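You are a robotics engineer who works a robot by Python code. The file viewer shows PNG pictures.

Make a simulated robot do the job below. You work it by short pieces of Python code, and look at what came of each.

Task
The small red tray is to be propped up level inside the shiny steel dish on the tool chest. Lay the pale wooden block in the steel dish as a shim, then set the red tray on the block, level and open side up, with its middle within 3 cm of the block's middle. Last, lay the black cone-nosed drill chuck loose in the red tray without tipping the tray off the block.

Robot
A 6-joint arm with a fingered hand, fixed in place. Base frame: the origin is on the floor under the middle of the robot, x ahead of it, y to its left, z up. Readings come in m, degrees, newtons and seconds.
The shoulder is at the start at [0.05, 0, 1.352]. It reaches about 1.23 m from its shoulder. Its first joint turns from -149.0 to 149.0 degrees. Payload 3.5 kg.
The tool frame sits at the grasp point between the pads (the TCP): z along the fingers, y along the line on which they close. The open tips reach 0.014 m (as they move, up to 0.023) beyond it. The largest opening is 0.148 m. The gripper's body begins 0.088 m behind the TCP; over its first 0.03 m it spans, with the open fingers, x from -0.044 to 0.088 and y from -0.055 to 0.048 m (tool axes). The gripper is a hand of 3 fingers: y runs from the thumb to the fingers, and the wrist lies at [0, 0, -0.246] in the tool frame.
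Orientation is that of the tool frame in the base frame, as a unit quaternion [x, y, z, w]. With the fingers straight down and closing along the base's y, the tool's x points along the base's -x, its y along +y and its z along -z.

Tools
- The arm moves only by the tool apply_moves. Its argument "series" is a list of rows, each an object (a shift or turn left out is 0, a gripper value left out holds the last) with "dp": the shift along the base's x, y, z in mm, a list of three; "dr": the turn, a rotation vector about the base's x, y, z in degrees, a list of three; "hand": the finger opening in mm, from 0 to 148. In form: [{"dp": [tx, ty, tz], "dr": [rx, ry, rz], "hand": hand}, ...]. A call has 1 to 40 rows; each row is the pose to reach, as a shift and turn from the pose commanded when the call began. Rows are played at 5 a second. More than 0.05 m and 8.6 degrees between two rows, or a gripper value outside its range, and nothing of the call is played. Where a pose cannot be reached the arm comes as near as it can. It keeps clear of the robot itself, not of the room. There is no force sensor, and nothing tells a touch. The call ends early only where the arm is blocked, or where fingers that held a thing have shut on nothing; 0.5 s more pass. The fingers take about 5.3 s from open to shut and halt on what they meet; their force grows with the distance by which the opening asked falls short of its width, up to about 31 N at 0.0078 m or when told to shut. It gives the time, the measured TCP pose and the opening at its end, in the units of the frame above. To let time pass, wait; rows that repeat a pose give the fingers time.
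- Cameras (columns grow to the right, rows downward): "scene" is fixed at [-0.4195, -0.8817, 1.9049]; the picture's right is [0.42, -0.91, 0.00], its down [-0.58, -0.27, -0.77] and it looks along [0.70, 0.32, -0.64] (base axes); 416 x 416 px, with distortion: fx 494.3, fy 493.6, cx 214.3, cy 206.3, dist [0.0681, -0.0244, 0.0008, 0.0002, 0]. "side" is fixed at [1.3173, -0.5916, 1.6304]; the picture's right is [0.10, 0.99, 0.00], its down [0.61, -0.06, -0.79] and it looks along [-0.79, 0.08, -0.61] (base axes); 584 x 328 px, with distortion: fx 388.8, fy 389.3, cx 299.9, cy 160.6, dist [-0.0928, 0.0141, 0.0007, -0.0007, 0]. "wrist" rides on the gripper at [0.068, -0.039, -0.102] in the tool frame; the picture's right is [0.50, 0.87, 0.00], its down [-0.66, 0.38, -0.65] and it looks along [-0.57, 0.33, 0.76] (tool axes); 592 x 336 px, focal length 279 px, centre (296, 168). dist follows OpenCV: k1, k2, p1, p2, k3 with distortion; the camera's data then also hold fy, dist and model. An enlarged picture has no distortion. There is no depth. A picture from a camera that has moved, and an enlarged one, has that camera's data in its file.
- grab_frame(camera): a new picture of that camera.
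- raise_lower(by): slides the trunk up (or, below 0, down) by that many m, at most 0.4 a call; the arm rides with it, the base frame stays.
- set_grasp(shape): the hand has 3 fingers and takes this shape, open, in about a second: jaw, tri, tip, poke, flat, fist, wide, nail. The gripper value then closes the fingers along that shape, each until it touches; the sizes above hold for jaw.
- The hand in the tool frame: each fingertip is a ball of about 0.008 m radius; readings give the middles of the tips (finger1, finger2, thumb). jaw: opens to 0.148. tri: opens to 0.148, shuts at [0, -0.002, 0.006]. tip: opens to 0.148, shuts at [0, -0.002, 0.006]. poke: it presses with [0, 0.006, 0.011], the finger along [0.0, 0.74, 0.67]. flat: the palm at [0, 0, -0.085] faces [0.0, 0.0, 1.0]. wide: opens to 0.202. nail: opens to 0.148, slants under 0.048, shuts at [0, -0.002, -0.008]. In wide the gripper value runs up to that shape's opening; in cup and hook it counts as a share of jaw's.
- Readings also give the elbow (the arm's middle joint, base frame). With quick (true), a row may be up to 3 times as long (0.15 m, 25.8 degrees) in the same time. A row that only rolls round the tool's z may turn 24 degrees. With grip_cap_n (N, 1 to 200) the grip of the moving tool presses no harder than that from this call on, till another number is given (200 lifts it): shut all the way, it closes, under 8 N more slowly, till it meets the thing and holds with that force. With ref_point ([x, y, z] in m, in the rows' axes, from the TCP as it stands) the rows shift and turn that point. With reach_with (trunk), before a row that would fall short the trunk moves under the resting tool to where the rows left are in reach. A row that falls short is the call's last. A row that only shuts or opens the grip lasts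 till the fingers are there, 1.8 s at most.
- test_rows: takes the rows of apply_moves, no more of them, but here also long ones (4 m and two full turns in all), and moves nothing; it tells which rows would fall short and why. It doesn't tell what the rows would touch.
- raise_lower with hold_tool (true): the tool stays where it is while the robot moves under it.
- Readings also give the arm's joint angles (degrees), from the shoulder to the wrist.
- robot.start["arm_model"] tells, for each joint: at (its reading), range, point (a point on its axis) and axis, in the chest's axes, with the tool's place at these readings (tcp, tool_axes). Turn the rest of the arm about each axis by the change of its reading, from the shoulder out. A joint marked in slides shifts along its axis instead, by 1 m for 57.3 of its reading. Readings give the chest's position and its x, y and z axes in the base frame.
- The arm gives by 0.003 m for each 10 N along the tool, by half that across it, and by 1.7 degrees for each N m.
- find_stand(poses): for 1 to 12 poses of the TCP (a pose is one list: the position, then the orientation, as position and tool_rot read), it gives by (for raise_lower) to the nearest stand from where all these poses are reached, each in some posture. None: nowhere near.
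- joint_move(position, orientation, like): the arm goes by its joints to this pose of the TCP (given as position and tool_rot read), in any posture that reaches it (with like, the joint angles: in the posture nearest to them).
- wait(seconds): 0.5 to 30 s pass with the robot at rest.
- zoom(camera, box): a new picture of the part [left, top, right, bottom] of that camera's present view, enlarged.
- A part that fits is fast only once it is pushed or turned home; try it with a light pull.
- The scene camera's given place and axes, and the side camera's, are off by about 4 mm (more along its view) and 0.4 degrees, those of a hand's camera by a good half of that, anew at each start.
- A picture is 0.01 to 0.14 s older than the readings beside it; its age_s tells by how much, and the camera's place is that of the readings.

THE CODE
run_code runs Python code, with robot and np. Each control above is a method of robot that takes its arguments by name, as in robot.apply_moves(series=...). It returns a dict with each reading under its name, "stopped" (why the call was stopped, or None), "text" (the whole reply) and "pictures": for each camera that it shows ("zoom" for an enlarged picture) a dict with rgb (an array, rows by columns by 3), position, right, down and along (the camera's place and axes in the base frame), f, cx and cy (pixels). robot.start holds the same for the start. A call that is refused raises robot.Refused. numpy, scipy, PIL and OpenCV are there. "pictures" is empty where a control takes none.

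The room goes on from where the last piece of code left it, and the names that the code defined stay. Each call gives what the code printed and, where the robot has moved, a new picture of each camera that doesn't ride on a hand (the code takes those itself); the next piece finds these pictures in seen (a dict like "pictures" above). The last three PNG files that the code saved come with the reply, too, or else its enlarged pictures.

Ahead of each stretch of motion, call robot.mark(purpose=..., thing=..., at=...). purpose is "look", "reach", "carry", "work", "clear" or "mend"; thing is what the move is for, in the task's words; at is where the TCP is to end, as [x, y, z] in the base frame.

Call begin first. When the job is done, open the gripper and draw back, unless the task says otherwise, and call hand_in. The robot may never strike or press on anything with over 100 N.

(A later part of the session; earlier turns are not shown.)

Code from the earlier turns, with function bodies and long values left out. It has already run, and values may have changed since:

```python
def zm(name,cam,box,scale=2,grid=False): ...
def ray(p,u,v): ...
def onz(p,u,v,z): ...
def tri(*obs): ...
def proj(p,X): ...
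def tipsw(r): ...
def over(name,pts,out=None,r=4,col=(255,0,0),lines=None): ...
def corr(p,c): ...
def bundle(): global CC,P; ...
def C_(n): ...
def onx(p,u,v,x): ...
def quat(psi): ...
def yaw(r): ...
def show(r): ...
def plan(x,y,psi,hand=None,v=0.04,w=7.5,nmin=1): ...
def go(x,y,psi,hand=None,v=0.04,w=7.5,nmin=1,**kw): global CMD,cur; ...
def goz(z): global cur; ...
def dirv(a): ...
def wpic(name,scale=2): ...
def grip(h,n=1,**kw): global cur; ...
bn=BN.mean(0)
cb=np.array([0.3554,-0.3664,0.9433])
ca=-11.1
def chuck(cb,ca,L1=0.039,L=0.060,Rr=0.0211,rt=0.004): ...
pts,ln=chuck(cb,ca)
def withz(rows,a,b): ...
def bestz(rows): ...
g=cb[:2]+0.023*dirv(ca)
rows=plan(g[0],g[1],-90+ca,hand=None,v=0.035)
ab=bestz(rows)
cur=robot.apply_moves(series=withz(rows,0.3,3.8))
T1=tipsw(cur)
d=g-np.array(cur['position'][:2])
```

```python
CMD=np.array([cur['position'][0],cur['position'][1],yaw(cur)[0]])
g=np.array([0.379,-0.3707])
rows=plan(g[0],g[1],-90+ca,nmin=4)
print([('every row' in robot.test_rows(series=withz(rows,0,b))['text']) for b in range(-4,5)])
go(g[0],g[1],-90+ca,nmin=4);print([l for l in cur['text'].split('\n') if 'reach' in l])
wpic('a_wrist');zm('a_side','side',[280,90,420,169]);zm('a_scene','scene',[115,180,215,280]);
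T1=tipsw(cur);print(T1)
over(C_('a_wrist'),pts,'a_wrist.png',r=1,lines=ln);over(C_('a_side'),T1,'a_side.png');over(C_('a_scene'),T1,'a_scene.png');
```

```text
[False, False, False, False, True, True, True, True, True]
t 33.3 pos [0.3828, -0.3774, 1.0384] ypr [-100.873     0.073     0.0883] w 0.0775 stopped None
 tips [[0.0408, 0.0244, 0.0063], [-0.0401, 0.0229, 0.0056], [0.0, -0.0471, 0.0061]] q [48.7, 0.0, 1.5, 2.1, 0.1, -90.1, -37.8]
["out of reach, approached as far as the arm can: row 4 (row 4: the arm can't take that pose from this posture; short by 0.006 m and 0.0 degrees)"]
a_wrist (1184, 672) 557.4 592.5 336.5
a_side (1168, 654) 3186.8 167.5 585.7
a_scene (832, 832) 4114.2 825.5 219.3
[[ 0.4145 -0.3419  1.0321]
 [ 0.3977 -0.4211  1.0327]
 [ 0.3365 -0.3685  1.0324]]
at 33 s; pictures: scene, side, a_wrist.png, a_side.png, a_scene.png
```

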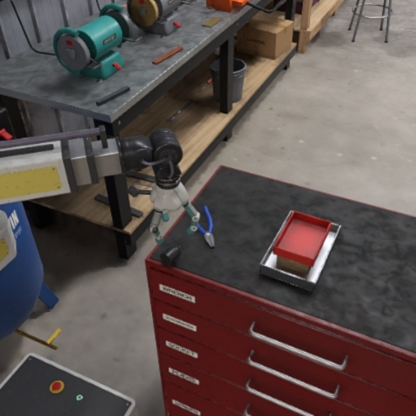

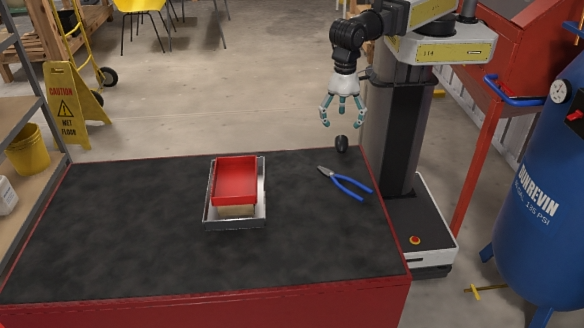

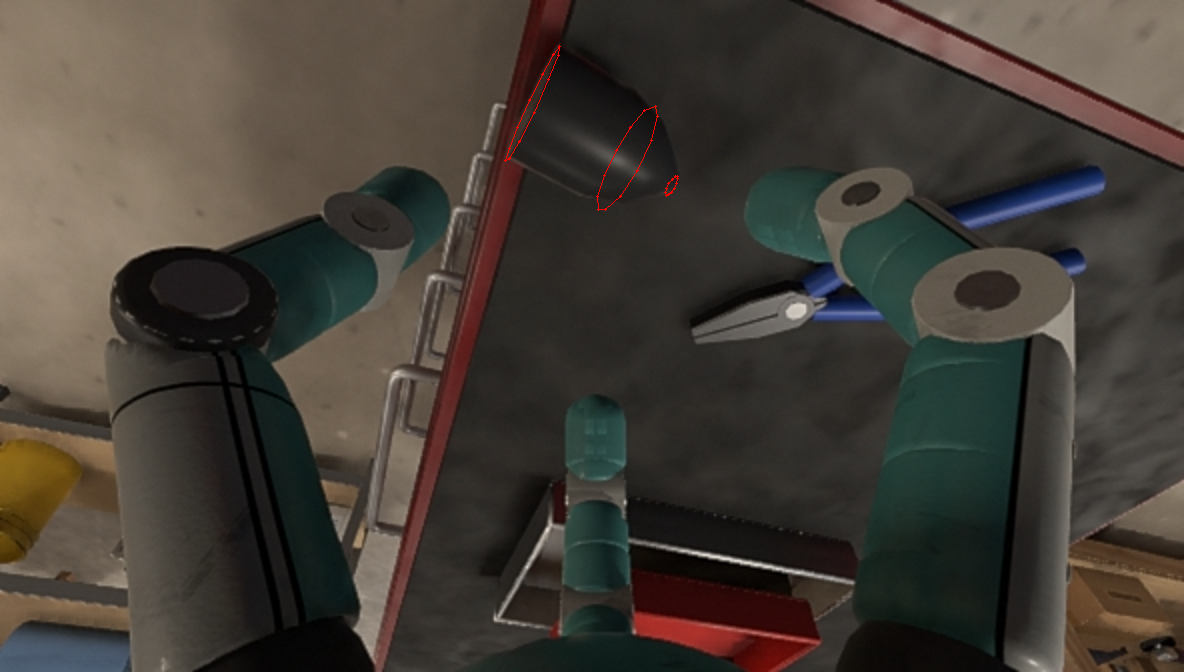

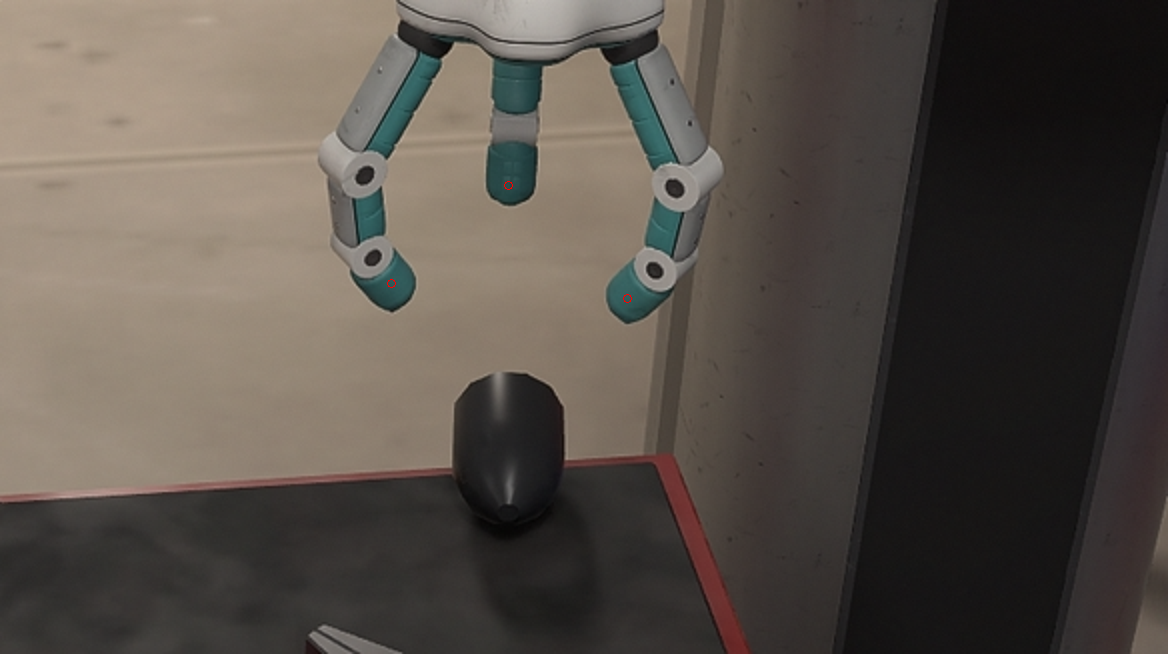

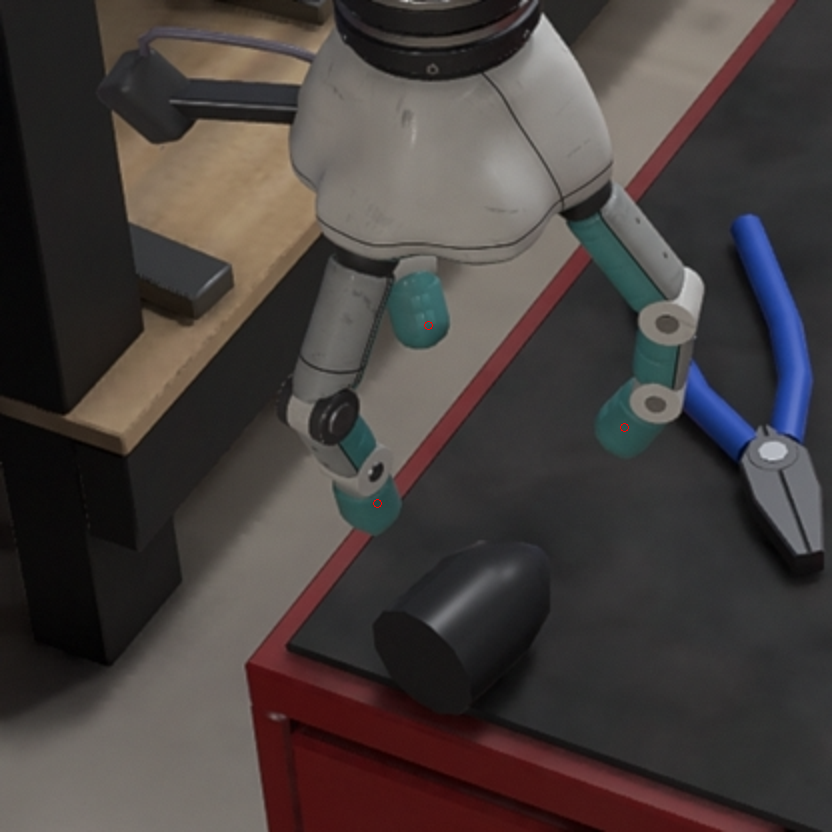

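```python
zm('e_wrist','wrist',[205,10,390,115])
def band(rows,a=0,rng=range(-8,9)):
    return ''.join('#' if 'every row' in robot.test_rows(series=withz(rows,a,b))['text'] else ('|' if b==0 else '.') for b in rng)
print(band([{'dp':[-4.3,6,0]}]))
CMD=np.array([cur['position'][0],cur['position'][1],yaw(cur)[0]])
for n in (11,14,20,30):
    print(n,band(plan(0.55,-0.679,-91,v=0.05,nmin=n)))
```

```text
e_wrist (1184, 672) 1784.0 582.9 1011.7
......#####......
11 ........####.....
14 .......####......
20 ......###........
30 ......####.......
at 33 s; pictures: scene, side, e_wrist.png
```

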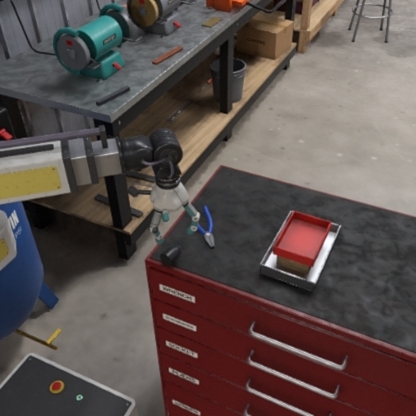

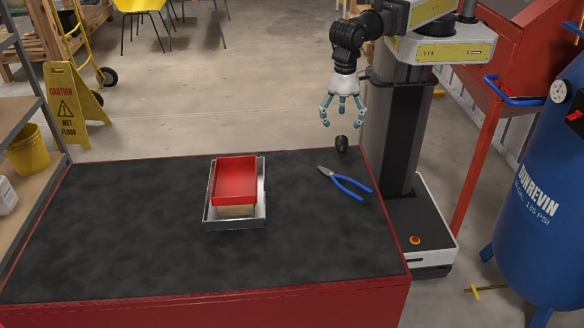

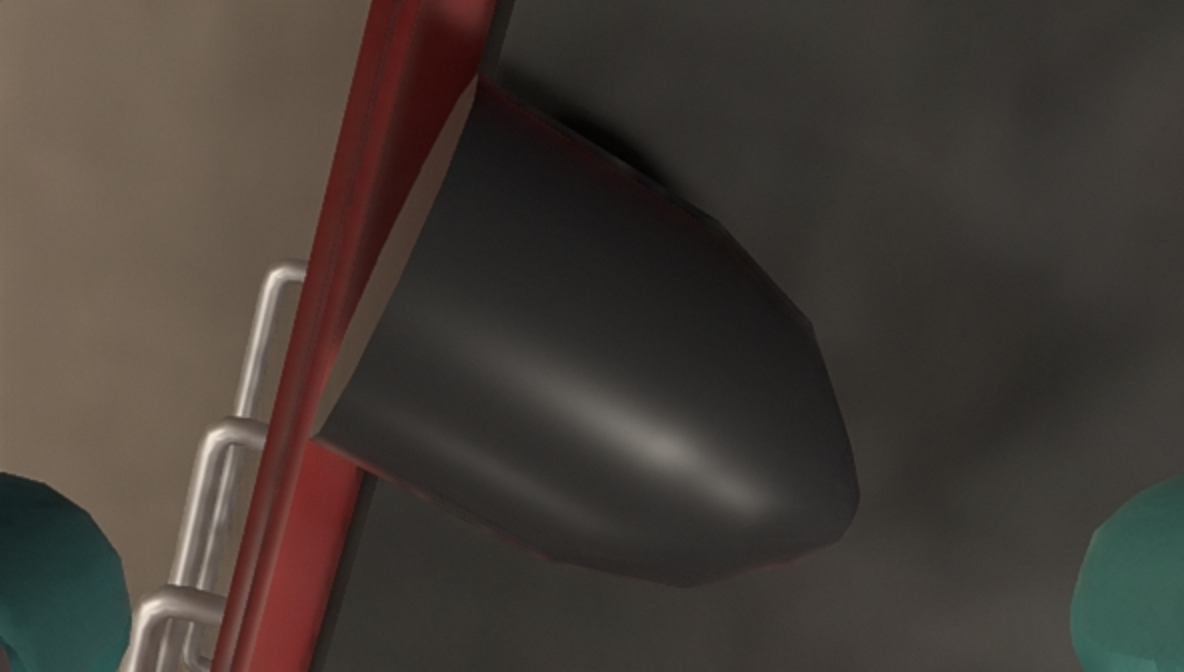

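```python
cur=robot.apply_moves(series=[{'dp':[-4.3,6.0,0]}]);show(cur)
e=np.array(cur['position'][:2])-cb[:2];print(e@dirv(ca),e@dirv(ca+90))
assert abs(e@dirv(ca+90))<0.0035 and abs(e@dirv(ca)-0.023)<0.005
goz(0.948)
T1=tipsw(cur);print(T1)
grip(0,grip_cap_n=20)
wpic('a_wrist');zm('a_side','side',[290,110,400,172]);zm('a_scene','scene',[130,210,210,290]);
```

```text
t 34.0 pos [0.3774, -0.3724, 1.0399] ypr [-100.8728   -0.1037    0.2343] w 0.0775 stopped None
 tips [[0.0408, 0.0244, 0.0063], [-0.0401, 0.0229, 0.0056], [0.0, -0.0471, 0.0061]] q [48.6, 0.0, 1.3, 1.9, 0.1, -90.1, -37.8]
0.02274357040698486 -0.001652272720383508
t 35.5 pos [0.378, -0.3729, 0.9467] ypr [-100.8728   -0.1037    0.2343] w 0.0775 stopped None
 tips [[0.0408, 0.0244, 0.0063], [-0.0401, 0.0229, 0.0056], [0.0, -0.0471, 0.0061]] q [48.6, 0.0, 1.3, 1.9, 0.1, -90.1, -37.8]
[[ 0.4097 -0.3374  0.9406]
 [ 0.3929 -0.4166  0.9409]
 [ 0.3318 -0.364   0.9406]]
t 38.0 pos [0.3781, -0.373, 0.9467] ypr [-100.8728   -0.1037    0.2343] w 0.0392 stopped None
 tips [[0.0238, 0.0133, 0.0049], [-0.0234, 0.0117, 0.0042], [0.0004, -0.024, 0.0052]] q [48.6, 0.0, 1.3, 1.9, 0.1, -90.1, -37.8]
a_wrist (1184, 672) 557.4 592.5 336.5
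a_side (1168, 654) 4079.8 106.7 534.7
a_scene (832, 832) 5145.0 876.9 -37.9
at 38 s; pictures: scene, side, a_wrist.png, a_side.png, a_scene.png
```

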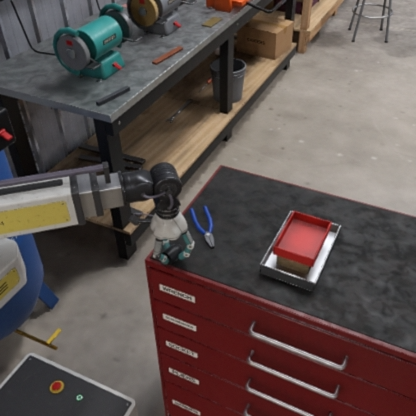

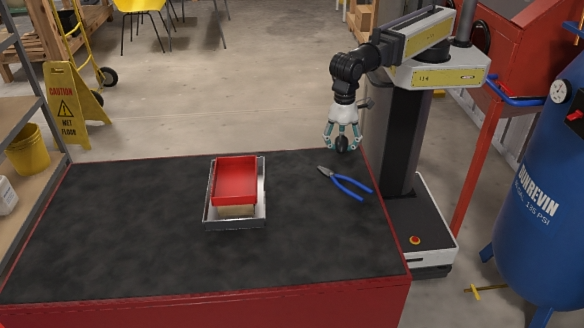

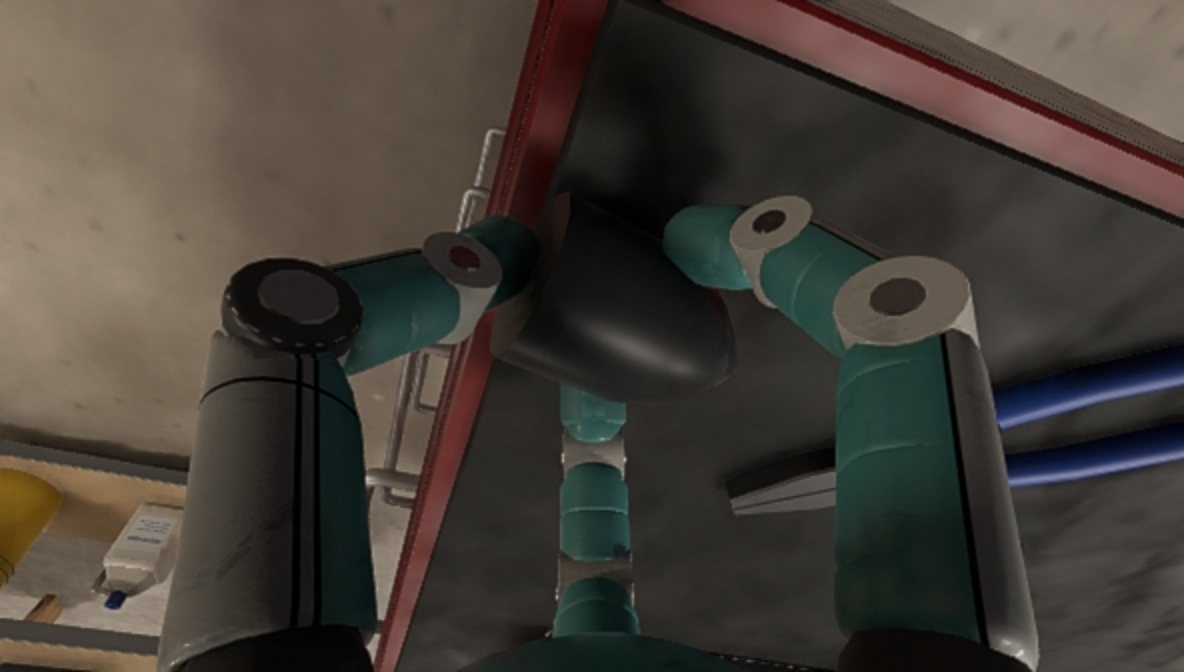

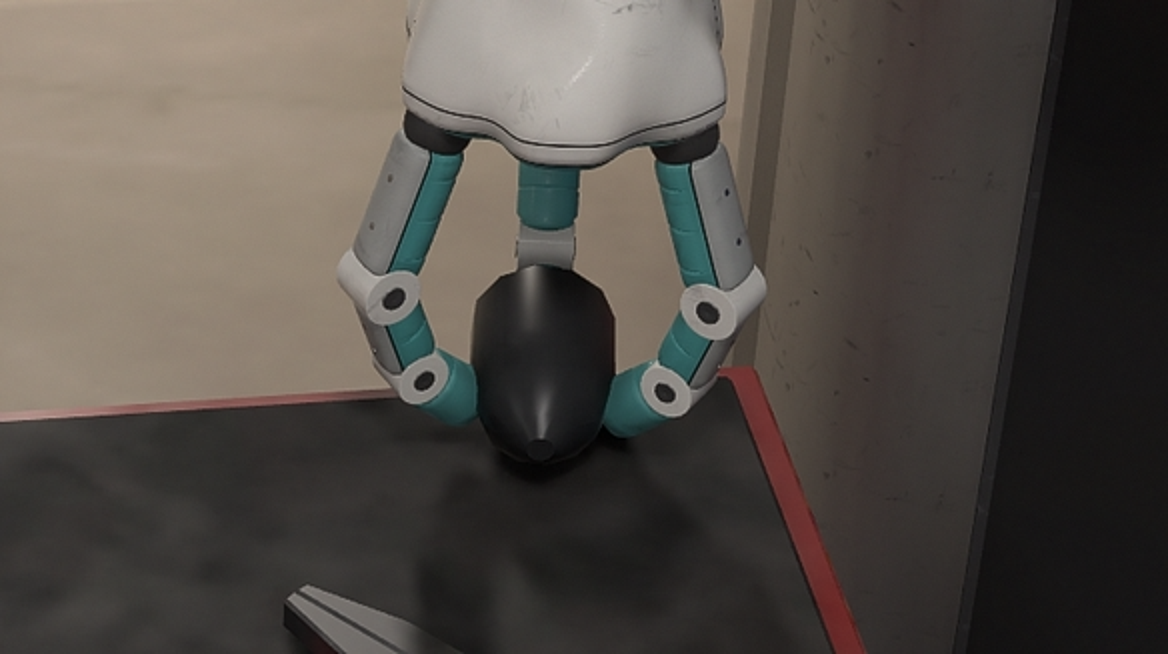

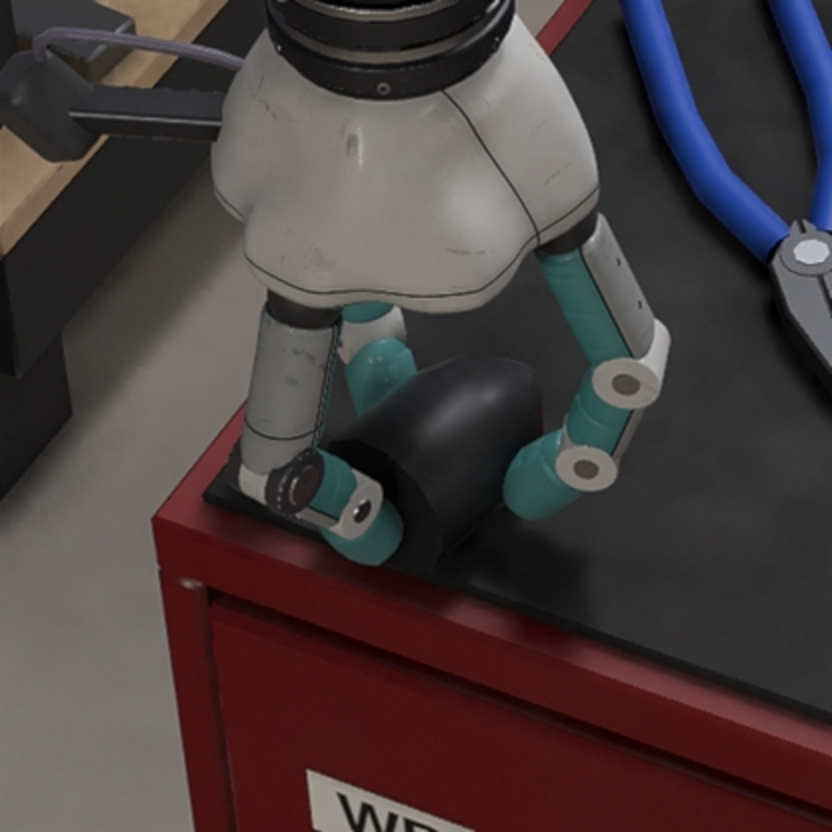

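```python
robot.mark(purpose='carry',thing='black cone-nosed drill chuck',at=[0.547,-0.678,0.995])
goz(1.05)
zm('u_side','side',[160,140,310,224]);zm('u_scene','scene',[252,190,352,290]);
wpic('a_wrist');zm('a_side','side',[290,85,400,147]);zm('a_scene','scene',[120,190,200,270]);
import os
os.remove('u_side.png');os.remove('a_scene.png')
CMD=np.array([cur['position'][0],cur['position'][1],yaw(cur)[0]])
for n in (14,16,18,20,24):
    print(n,band(plan(0.547,-0.678,-91,v=0.05,nmin=n),rng=np.arange(-4,4.1,.5)))
```

```text
t 39.7 pos [0.3776, -0.3718, 1.0513] ypr [-100.8728   -0.1037    0.2343] w 0.0387 stopped None
 tips [[0.0238, 0.0133, 0.0049], [-0.0225, 0.0132, 0.0054], [0.0004, -0.0228, 0.0046]] q [48.6, 0.0, 1.3, 1.9, 0.1, -90.1, -37.8]
u_side (1168, 654) 2989.4 1090.5 161.1
u_scene (832, 832) 4114.2 -310.3 136.3
a_wrist (1184, 672) 557.4 592.5 336.5
a_side (1168, 654) 4056.8 108.5 796.5
a_scene (832, 832) 5139.6 979.9 170.3
14 ....########.....
16 ...#######.......
18 ..#######........
20 ..#######........
24 ..#######........
at 40 s; pictures: scene, side, u_scene.png, a_wrist.png, a_side.png
```

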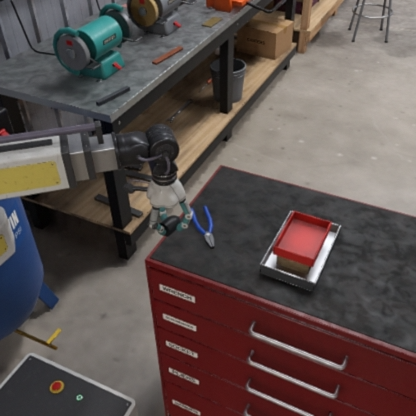

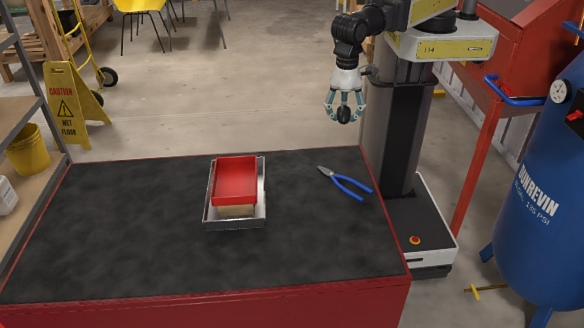

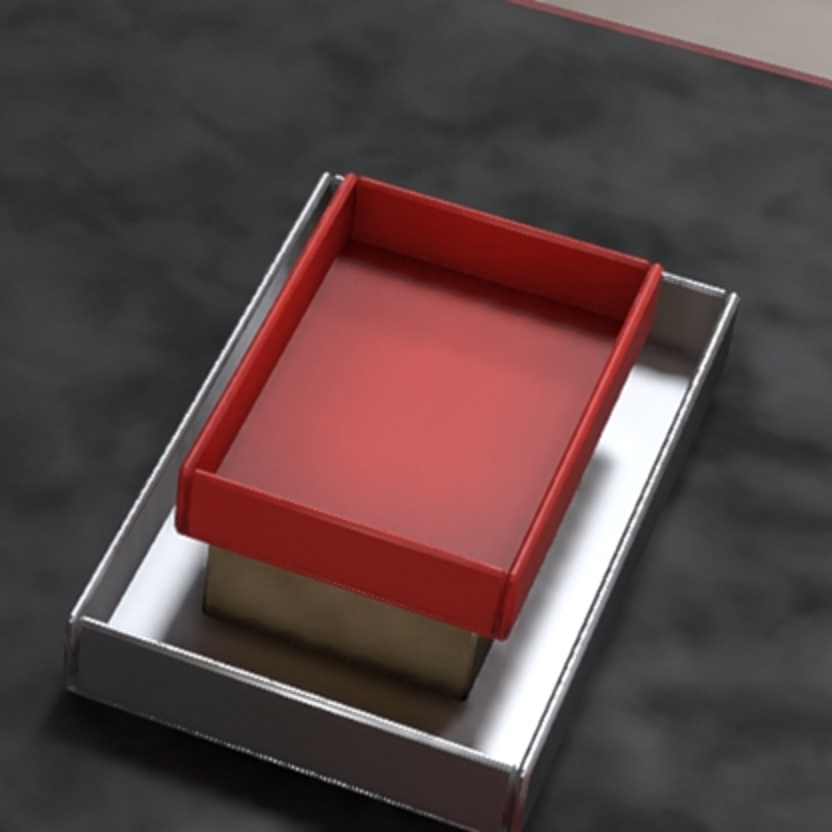

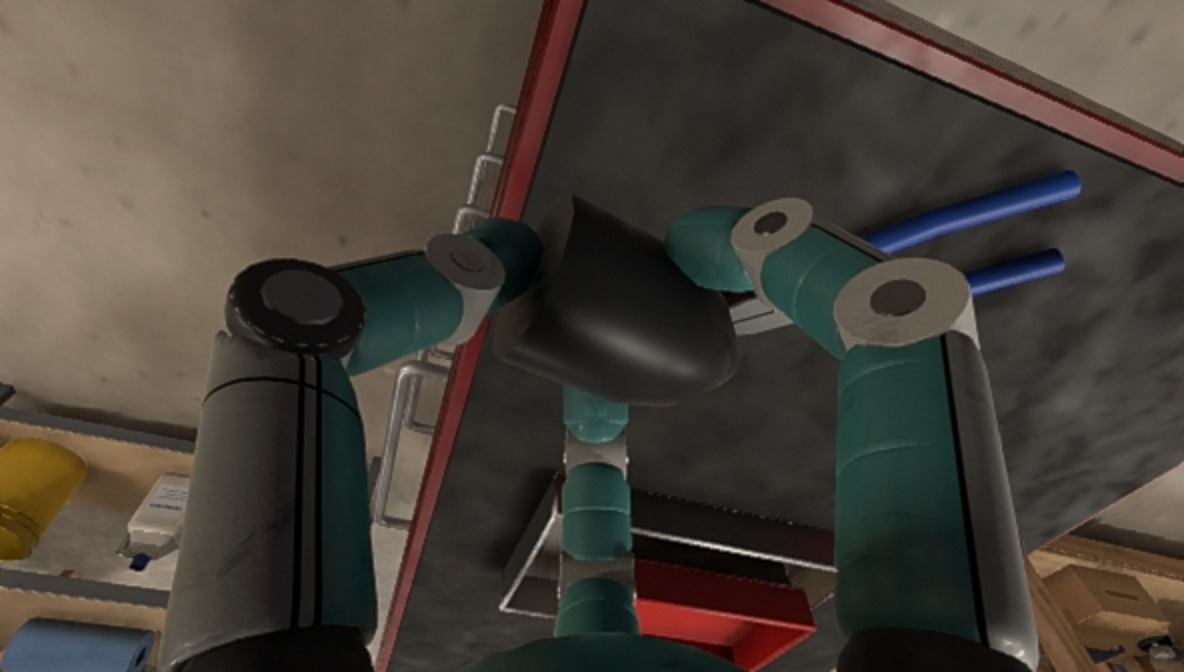

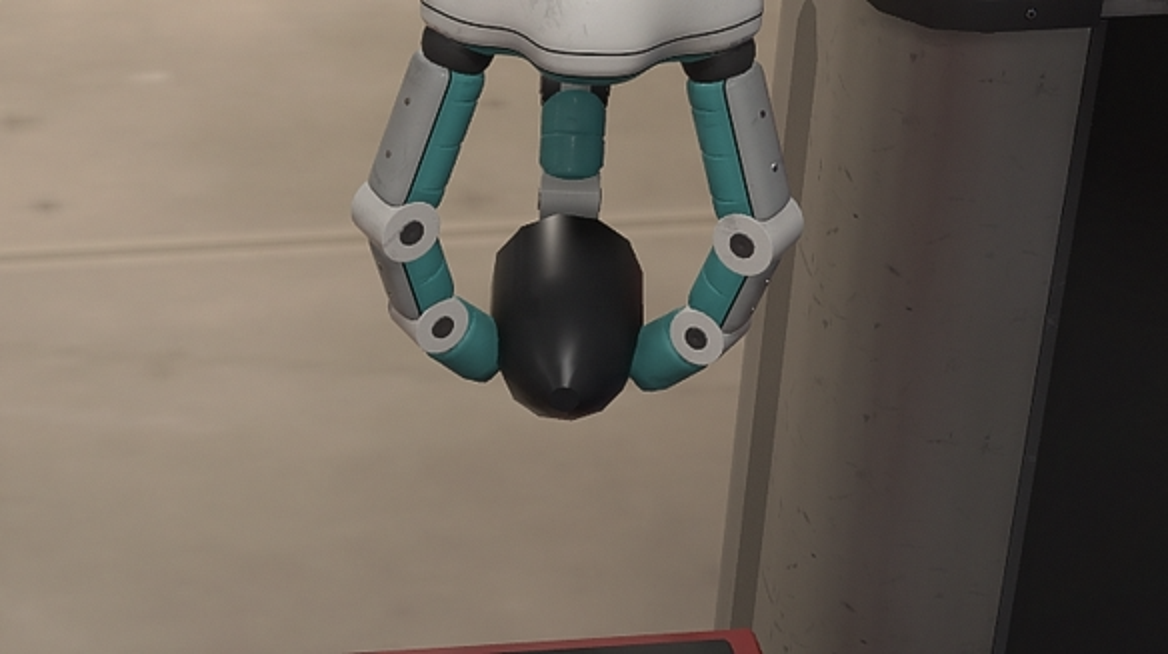

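```python
S=C_('u_side');Sc=C_('u_scene')
TN=np.array([tri((S,*s),(Sc,*c))[0] for s,c in zip([(446,138),(751,122),(751,425),(405,447)],[(514,573),(186,469),(351,177),(657,267)])]);tn=TN.mean(0);print(TN,tn,tn-bn)
g=tn[:2]+[-0.007,0.0]
rows=withz(plan(g[0],g[1],-91,v=0.05,nmin=17),0,-1.0)
t=robot.test_rows(series=rows)['text'];print(t);assert 'every row' in t
cur=robot.apply_moves(series=rows);print(cur['text'],g)
wpic('a_wrist');zm('a_side','side',[150,115,330,216]);zm('a_scene','scene',[250,175,360,285]);
print(over(C_('a_wrist'),TN,'a_wrist.png',col=(0,255,0),lines=[(0,1),(1,2),(2,3),(3,0)]))
```

```text
[[ 0.4734 -0.7311  0.9953]
 [ 0.4744 -0.6255  0.9946]
 [ 0.6301 -0.6278  0.9944]
 [ 0.6289 -0.7334  0.9944]] [ 0.5517 -0.6794  0.9946] [-0.0014 -0.0005  0.0301]
every row is in reach
fingertips at the last pose, as now bent (base frame): [[0.558, -0.655, 1.045], [0.557, -0.702, 1.045], [0.522, -0.679, 1.045]]
clock: 43.6
position: [0.5443, -0.6812, 1.0516]
tool_rot: [0.714, 0.7, -0.003, 0.003]
width: 0.0378
shape: jaw
fingertips: [[0.024, 0.0132, 0.0051], [-0.0232, 0.0138, 0.0051], [0.0004, -0.0228, 0.0046]]
joint angles: [54.0, 0.0, 11.2, 11.7, -0.2, -89.7, -52.9]
elbow: [0.4845, -0.5953, 1.2985]
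joints allow a turn about the tool's z of: [220.0, -120.0]
trunk travel left (down, up): [-0.812, 0.158]
chest position: [0.0018, -0.0001, 1.2966]
chest axes: [[1.0, 0.0, -0.0001], [0.0, 1.0, 0.0001], [0.0001, -0.0001, 1.0]] [ 0.5447 -0.6794]
a_wrist (1184, 672) 557.4 592.5 336.5
a_side (1168, 654) 2487.4 974.3 296.1
a_scene (832, 832) 3741.2 -266.5 237.3
[[ 327.0995  240.0657]
 [ 433.097  -125.3745]
 [ 916.1185  197.1734]
 [ 708.1154  399.2542]]
at 44 s; pictures: scene, side, a_side.png, a_scene.png, a_wrist.png
```

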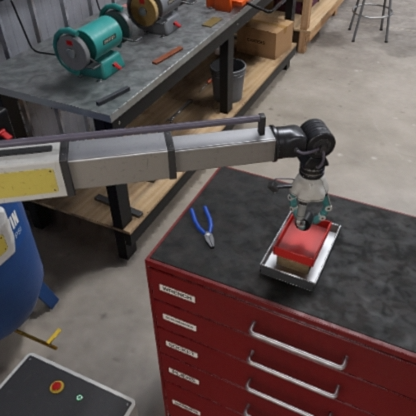

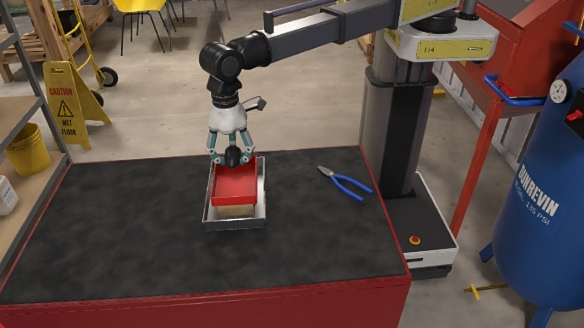

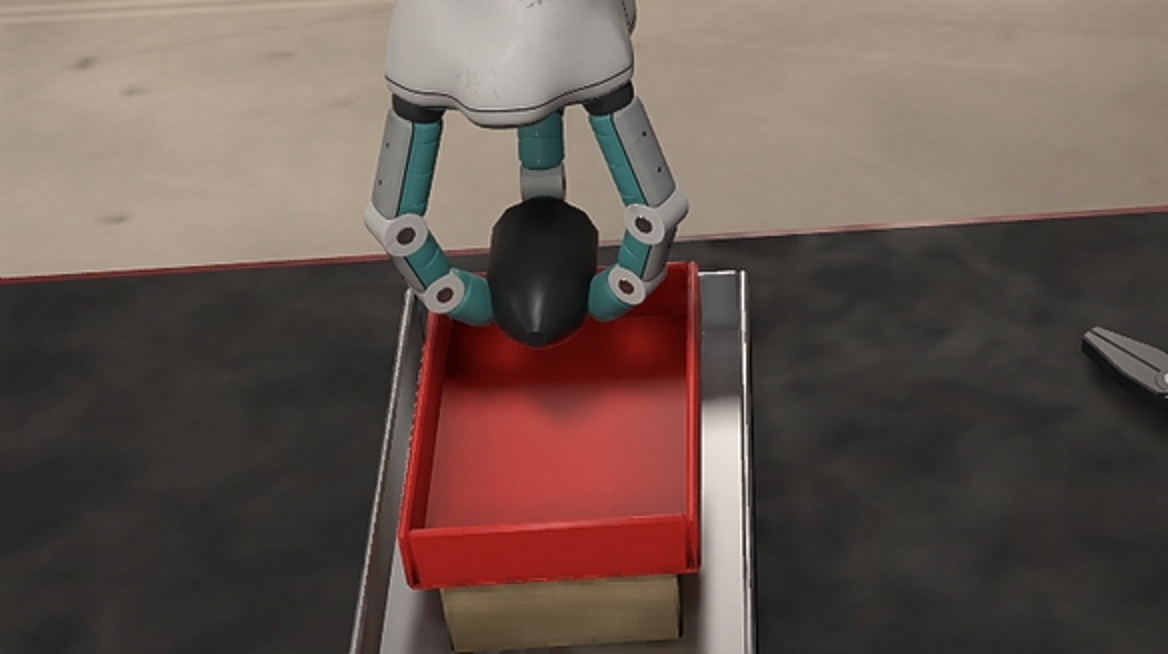

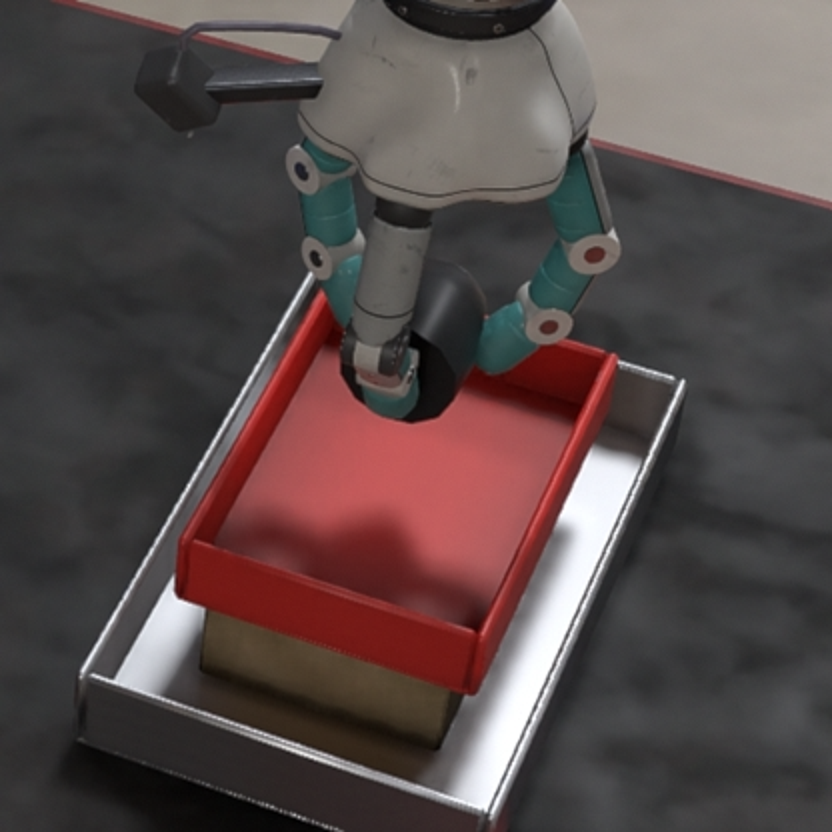

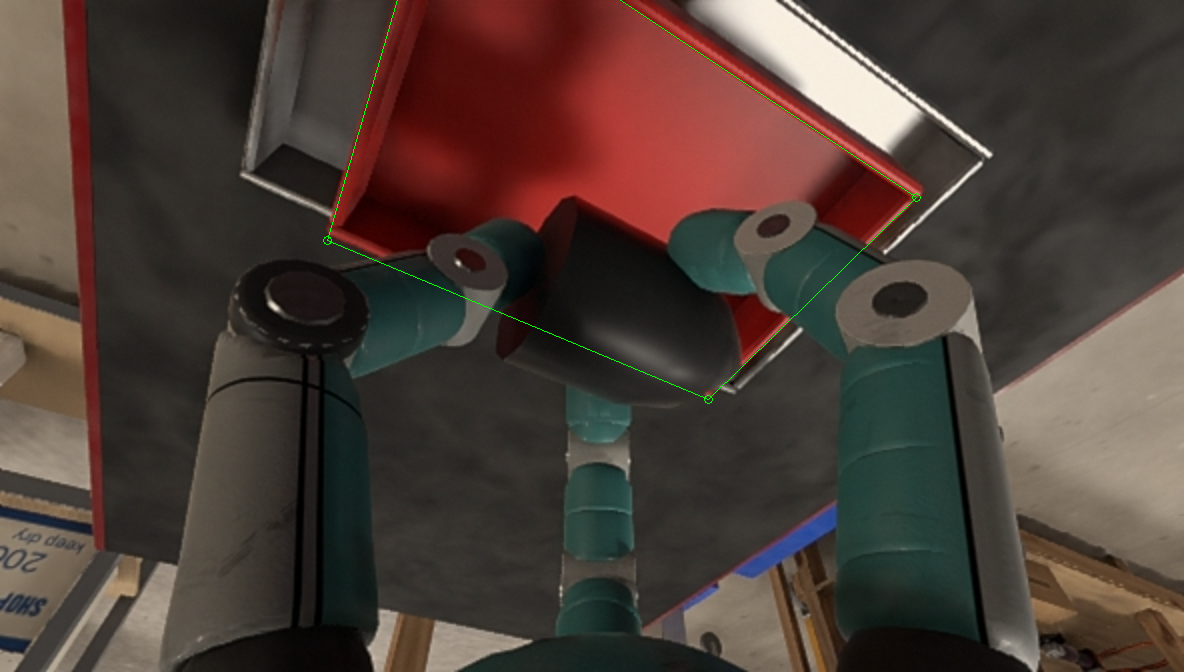

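```python
S=C_('a_side');Sc=C_('a_scene');W=C_('a_wrist')
n_=tri((S,536,337),(W,738,358));print('nose',n_)
print('back top',onx(S,545,198,n_[0][0]-0.060),'back bottom',onx(Sc,410,422,n_[0][0]-0.060))
goz(0.994)
wpic('a_wrist');zm('a_side','side',[170,135,300,208]);zm('a_scene','scene',[260,195,345,280]);
```

```text
nose (array([ 0.5855, -0.6783,  1.0465]), [0.003, 0.003])
back top [ 0.5255 -0.6774  1.0685] back bottom [ 0.5255 -0.6853  1.0302]
t 44.8 pos [0.5446, -0.6806, 0.9943] ypr [-91.0529   0.2422   0.0832] w 0.0381 stopped None
 tips [[0.024, 0.0132, 0.0051], [-0.0232, 0.0138, 0.0051], [0.0004, -0.0228, 0.0046]] q [53.9, 0.0, 11.3, 11.8, -0.1, -90.2, -52.9]
a_wrist (1184, 672) 557.4 592.5 336.5
a_side (1168, 654) 3455.6 1167.5 229.7
a_scene (832, 832) 4842.8 -444.5 110.9
at 45 s; pictures: scene, side, a_wrist.png, a_side.png, a_scene.png
```

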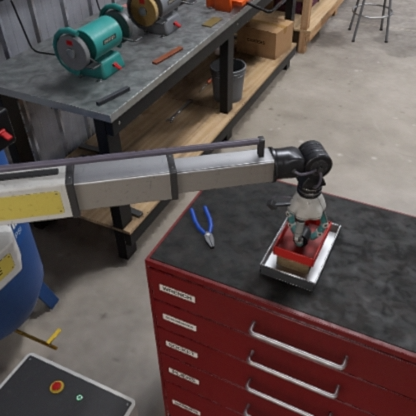

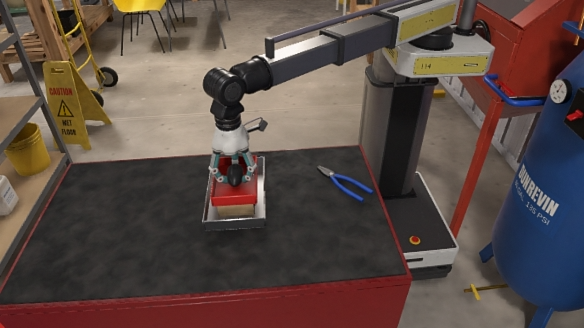

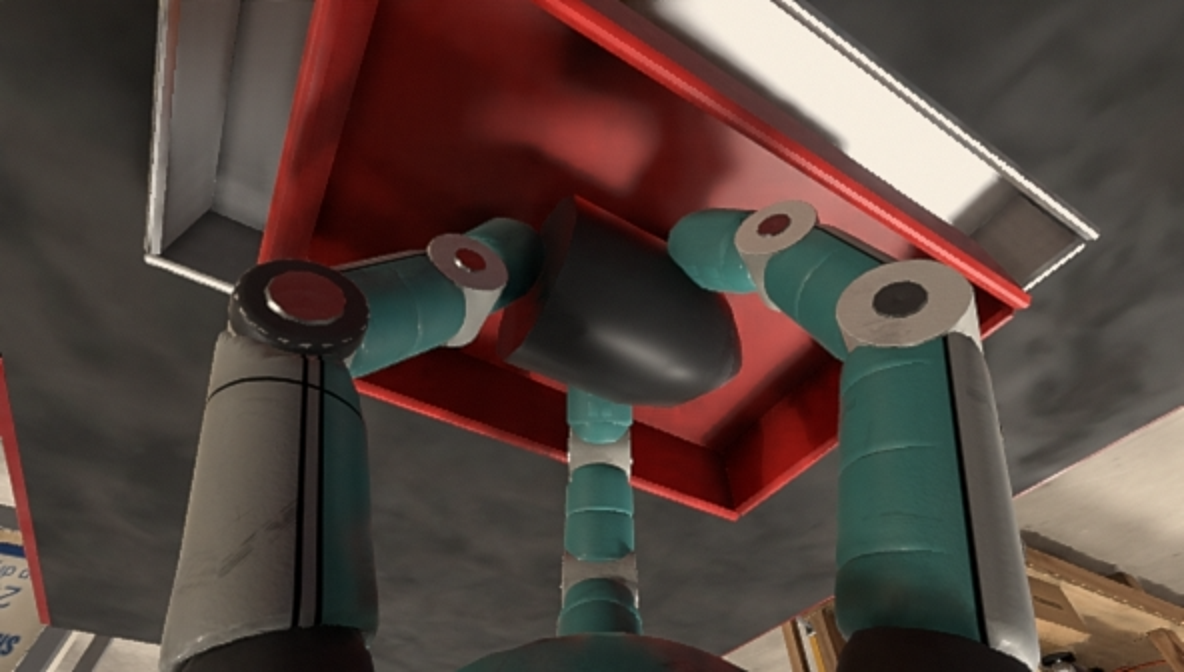

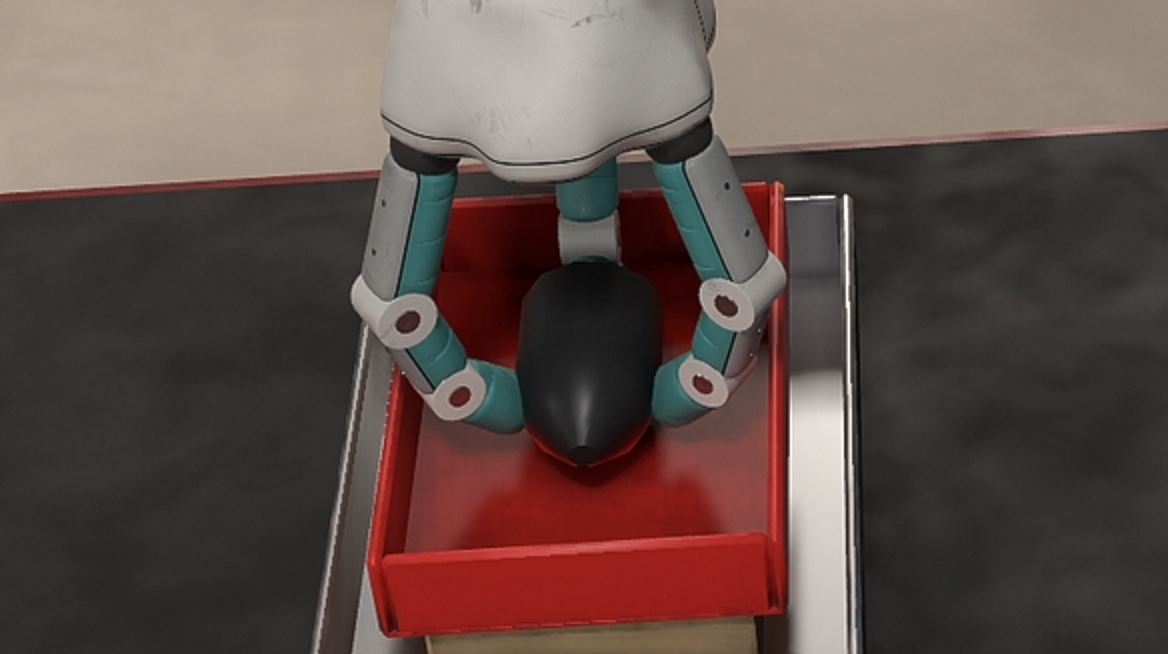

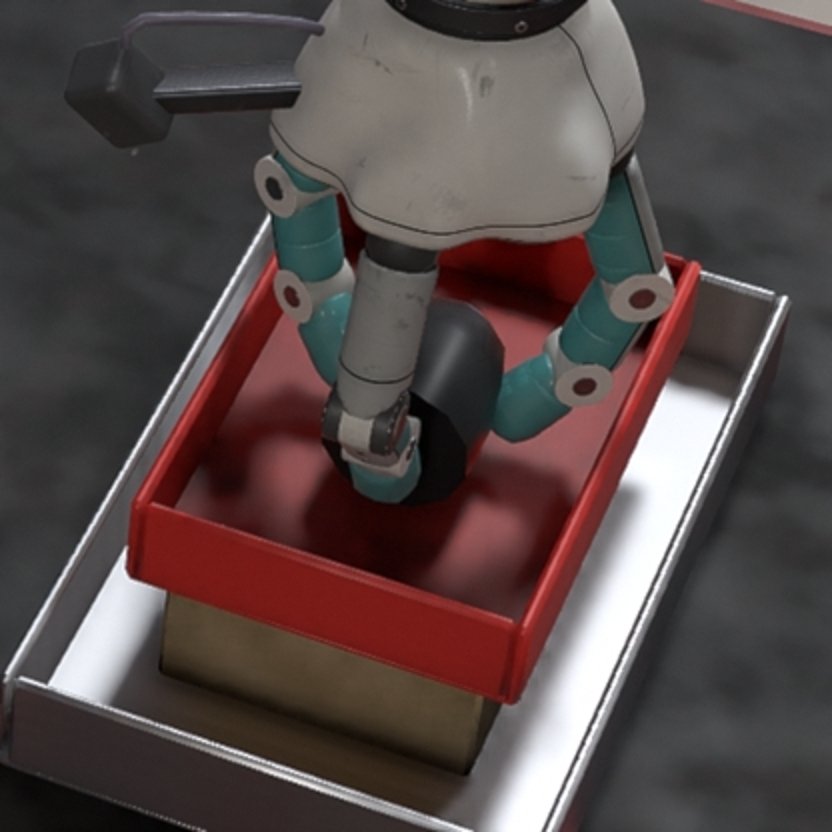

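```python
robot.mark(purpose='clear',thing='black cone-nosed drill chuck',at=[0.545,-0.680,1.13])
grip(58)
assert cur['width']>0.053
goz(1.13)
wpic('a_wrist');zm('a_side','side',[160,140,310,224]);zm('a_scene','scene',[252,190,352,290]);
over(C_('a_side'),np.vstack([TN,[P['d'+a] for a in 'ABCD']]),'a_side.png',col=(0,255,0));over(C_('a_scene'),np.vstack([TN,[P['d'+a] for a in 'ABCD']]),'a_scene.png',col=(0,255,0));
```

```text
t 46.3 pos [0.5452, -0.6799, 0.9934] ypr [-91.0528   0.0802   0.0817] w 0.0576 stopped None
 tips [[0.0326, 0.0196, 0.0054], [-0.032, 0.0187, 0.0057], [-0.0001, -0.0363, 0.0061]] q [53.9, 0.0, 11.2, 11.8, 0.0, -90.2, -52.9]
t 48.4 pos [0.5447, -0.6789, 1.1301] ypr [-91.0529   0.2422   0.0832] w 0.0574 stopped None
 tips [[0.0319, 0.0192, 0.0059], [-0.032, 0.0187, 0.0057], [-0.0001, -0.0363, 0.0061]] q [53.9, 0.0, 11.2, 11.8, -0.1, -90.2, -52.9]
a_wrist (1184, 672) 557.4 592.5 336.5
a_side (1168, 654) 2989.4 1090.5 161.1
a_scene (832, 832) 4114.2 -310.3 136.3
at 48 s; pictures: scene, side, a_wrist.png, a_side.png, a_scene.png
```

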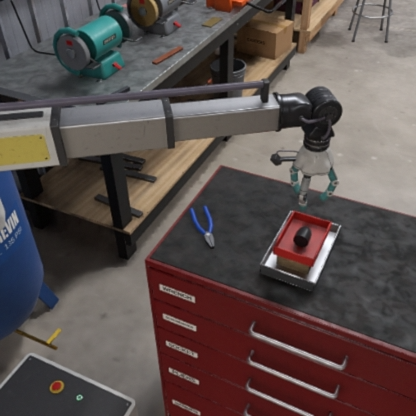

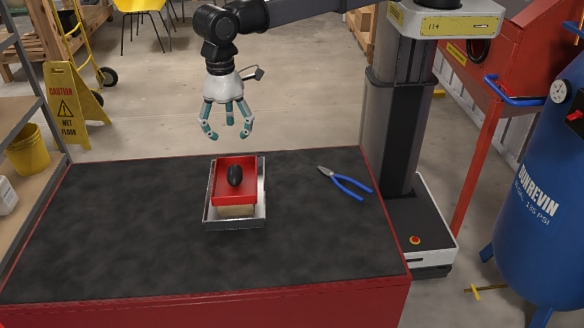

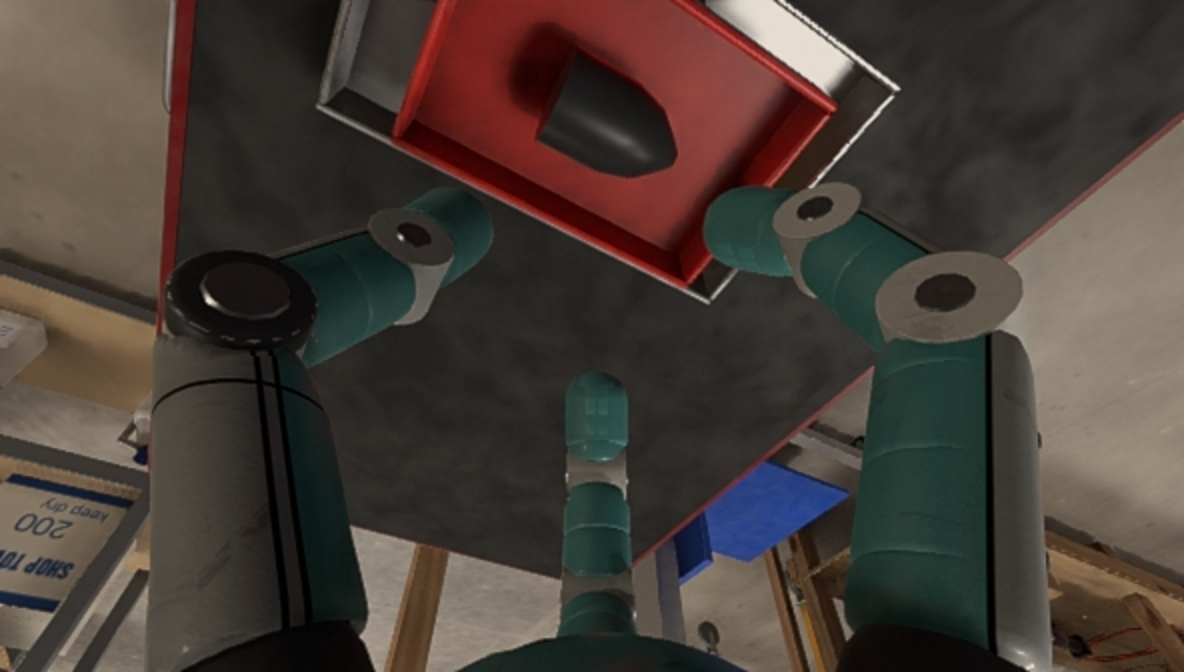

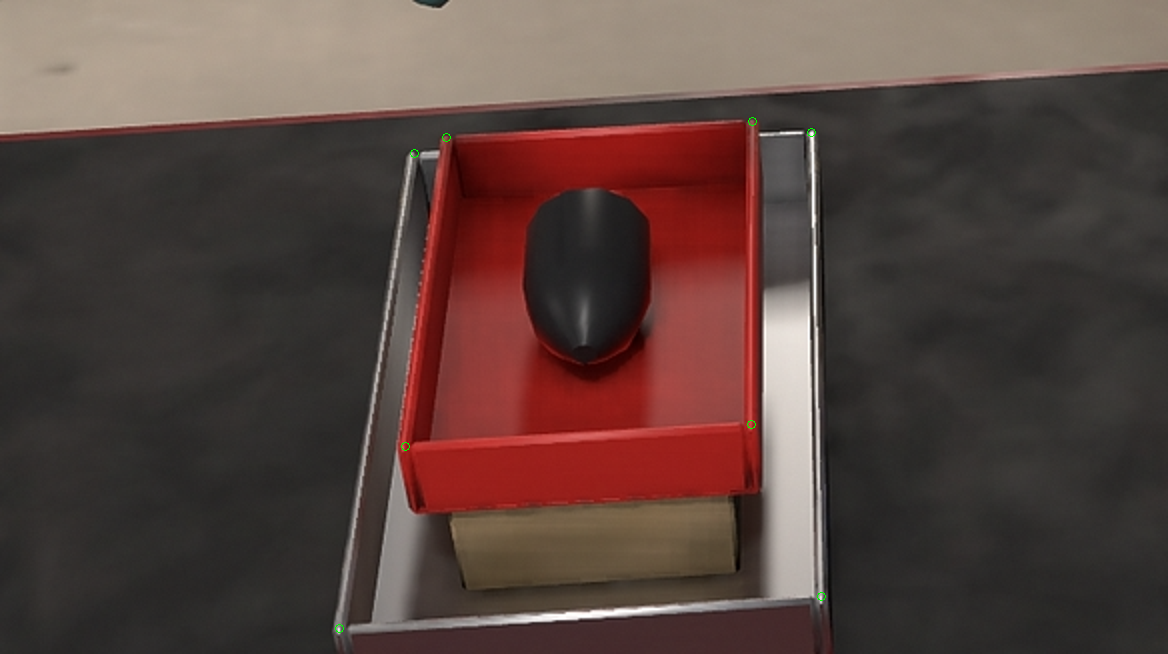

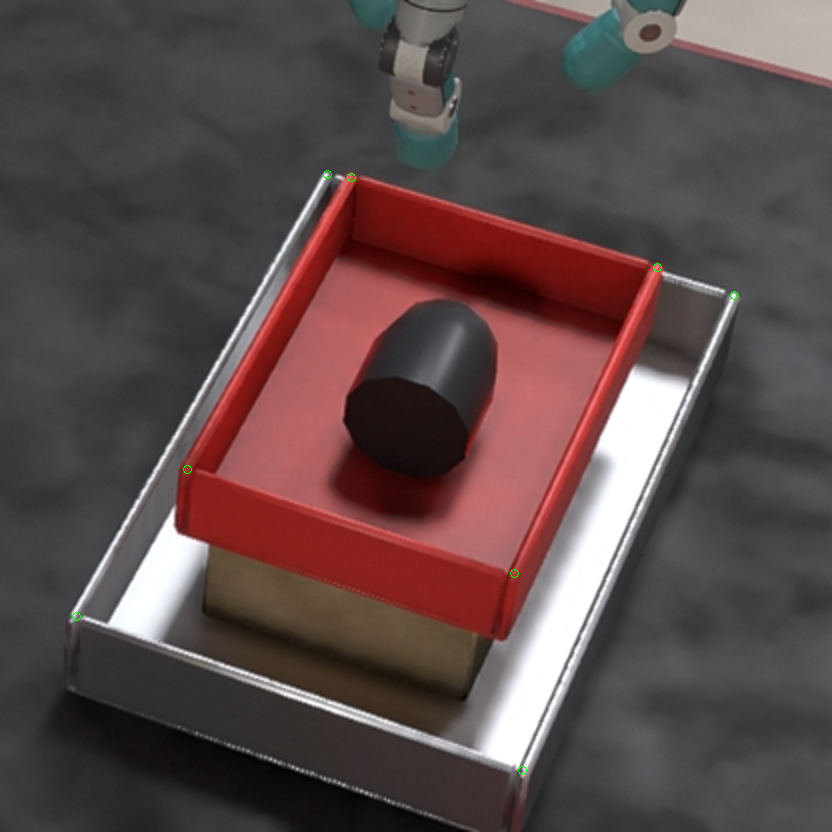

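Request:
hand_in()

```text
Handed in.
```

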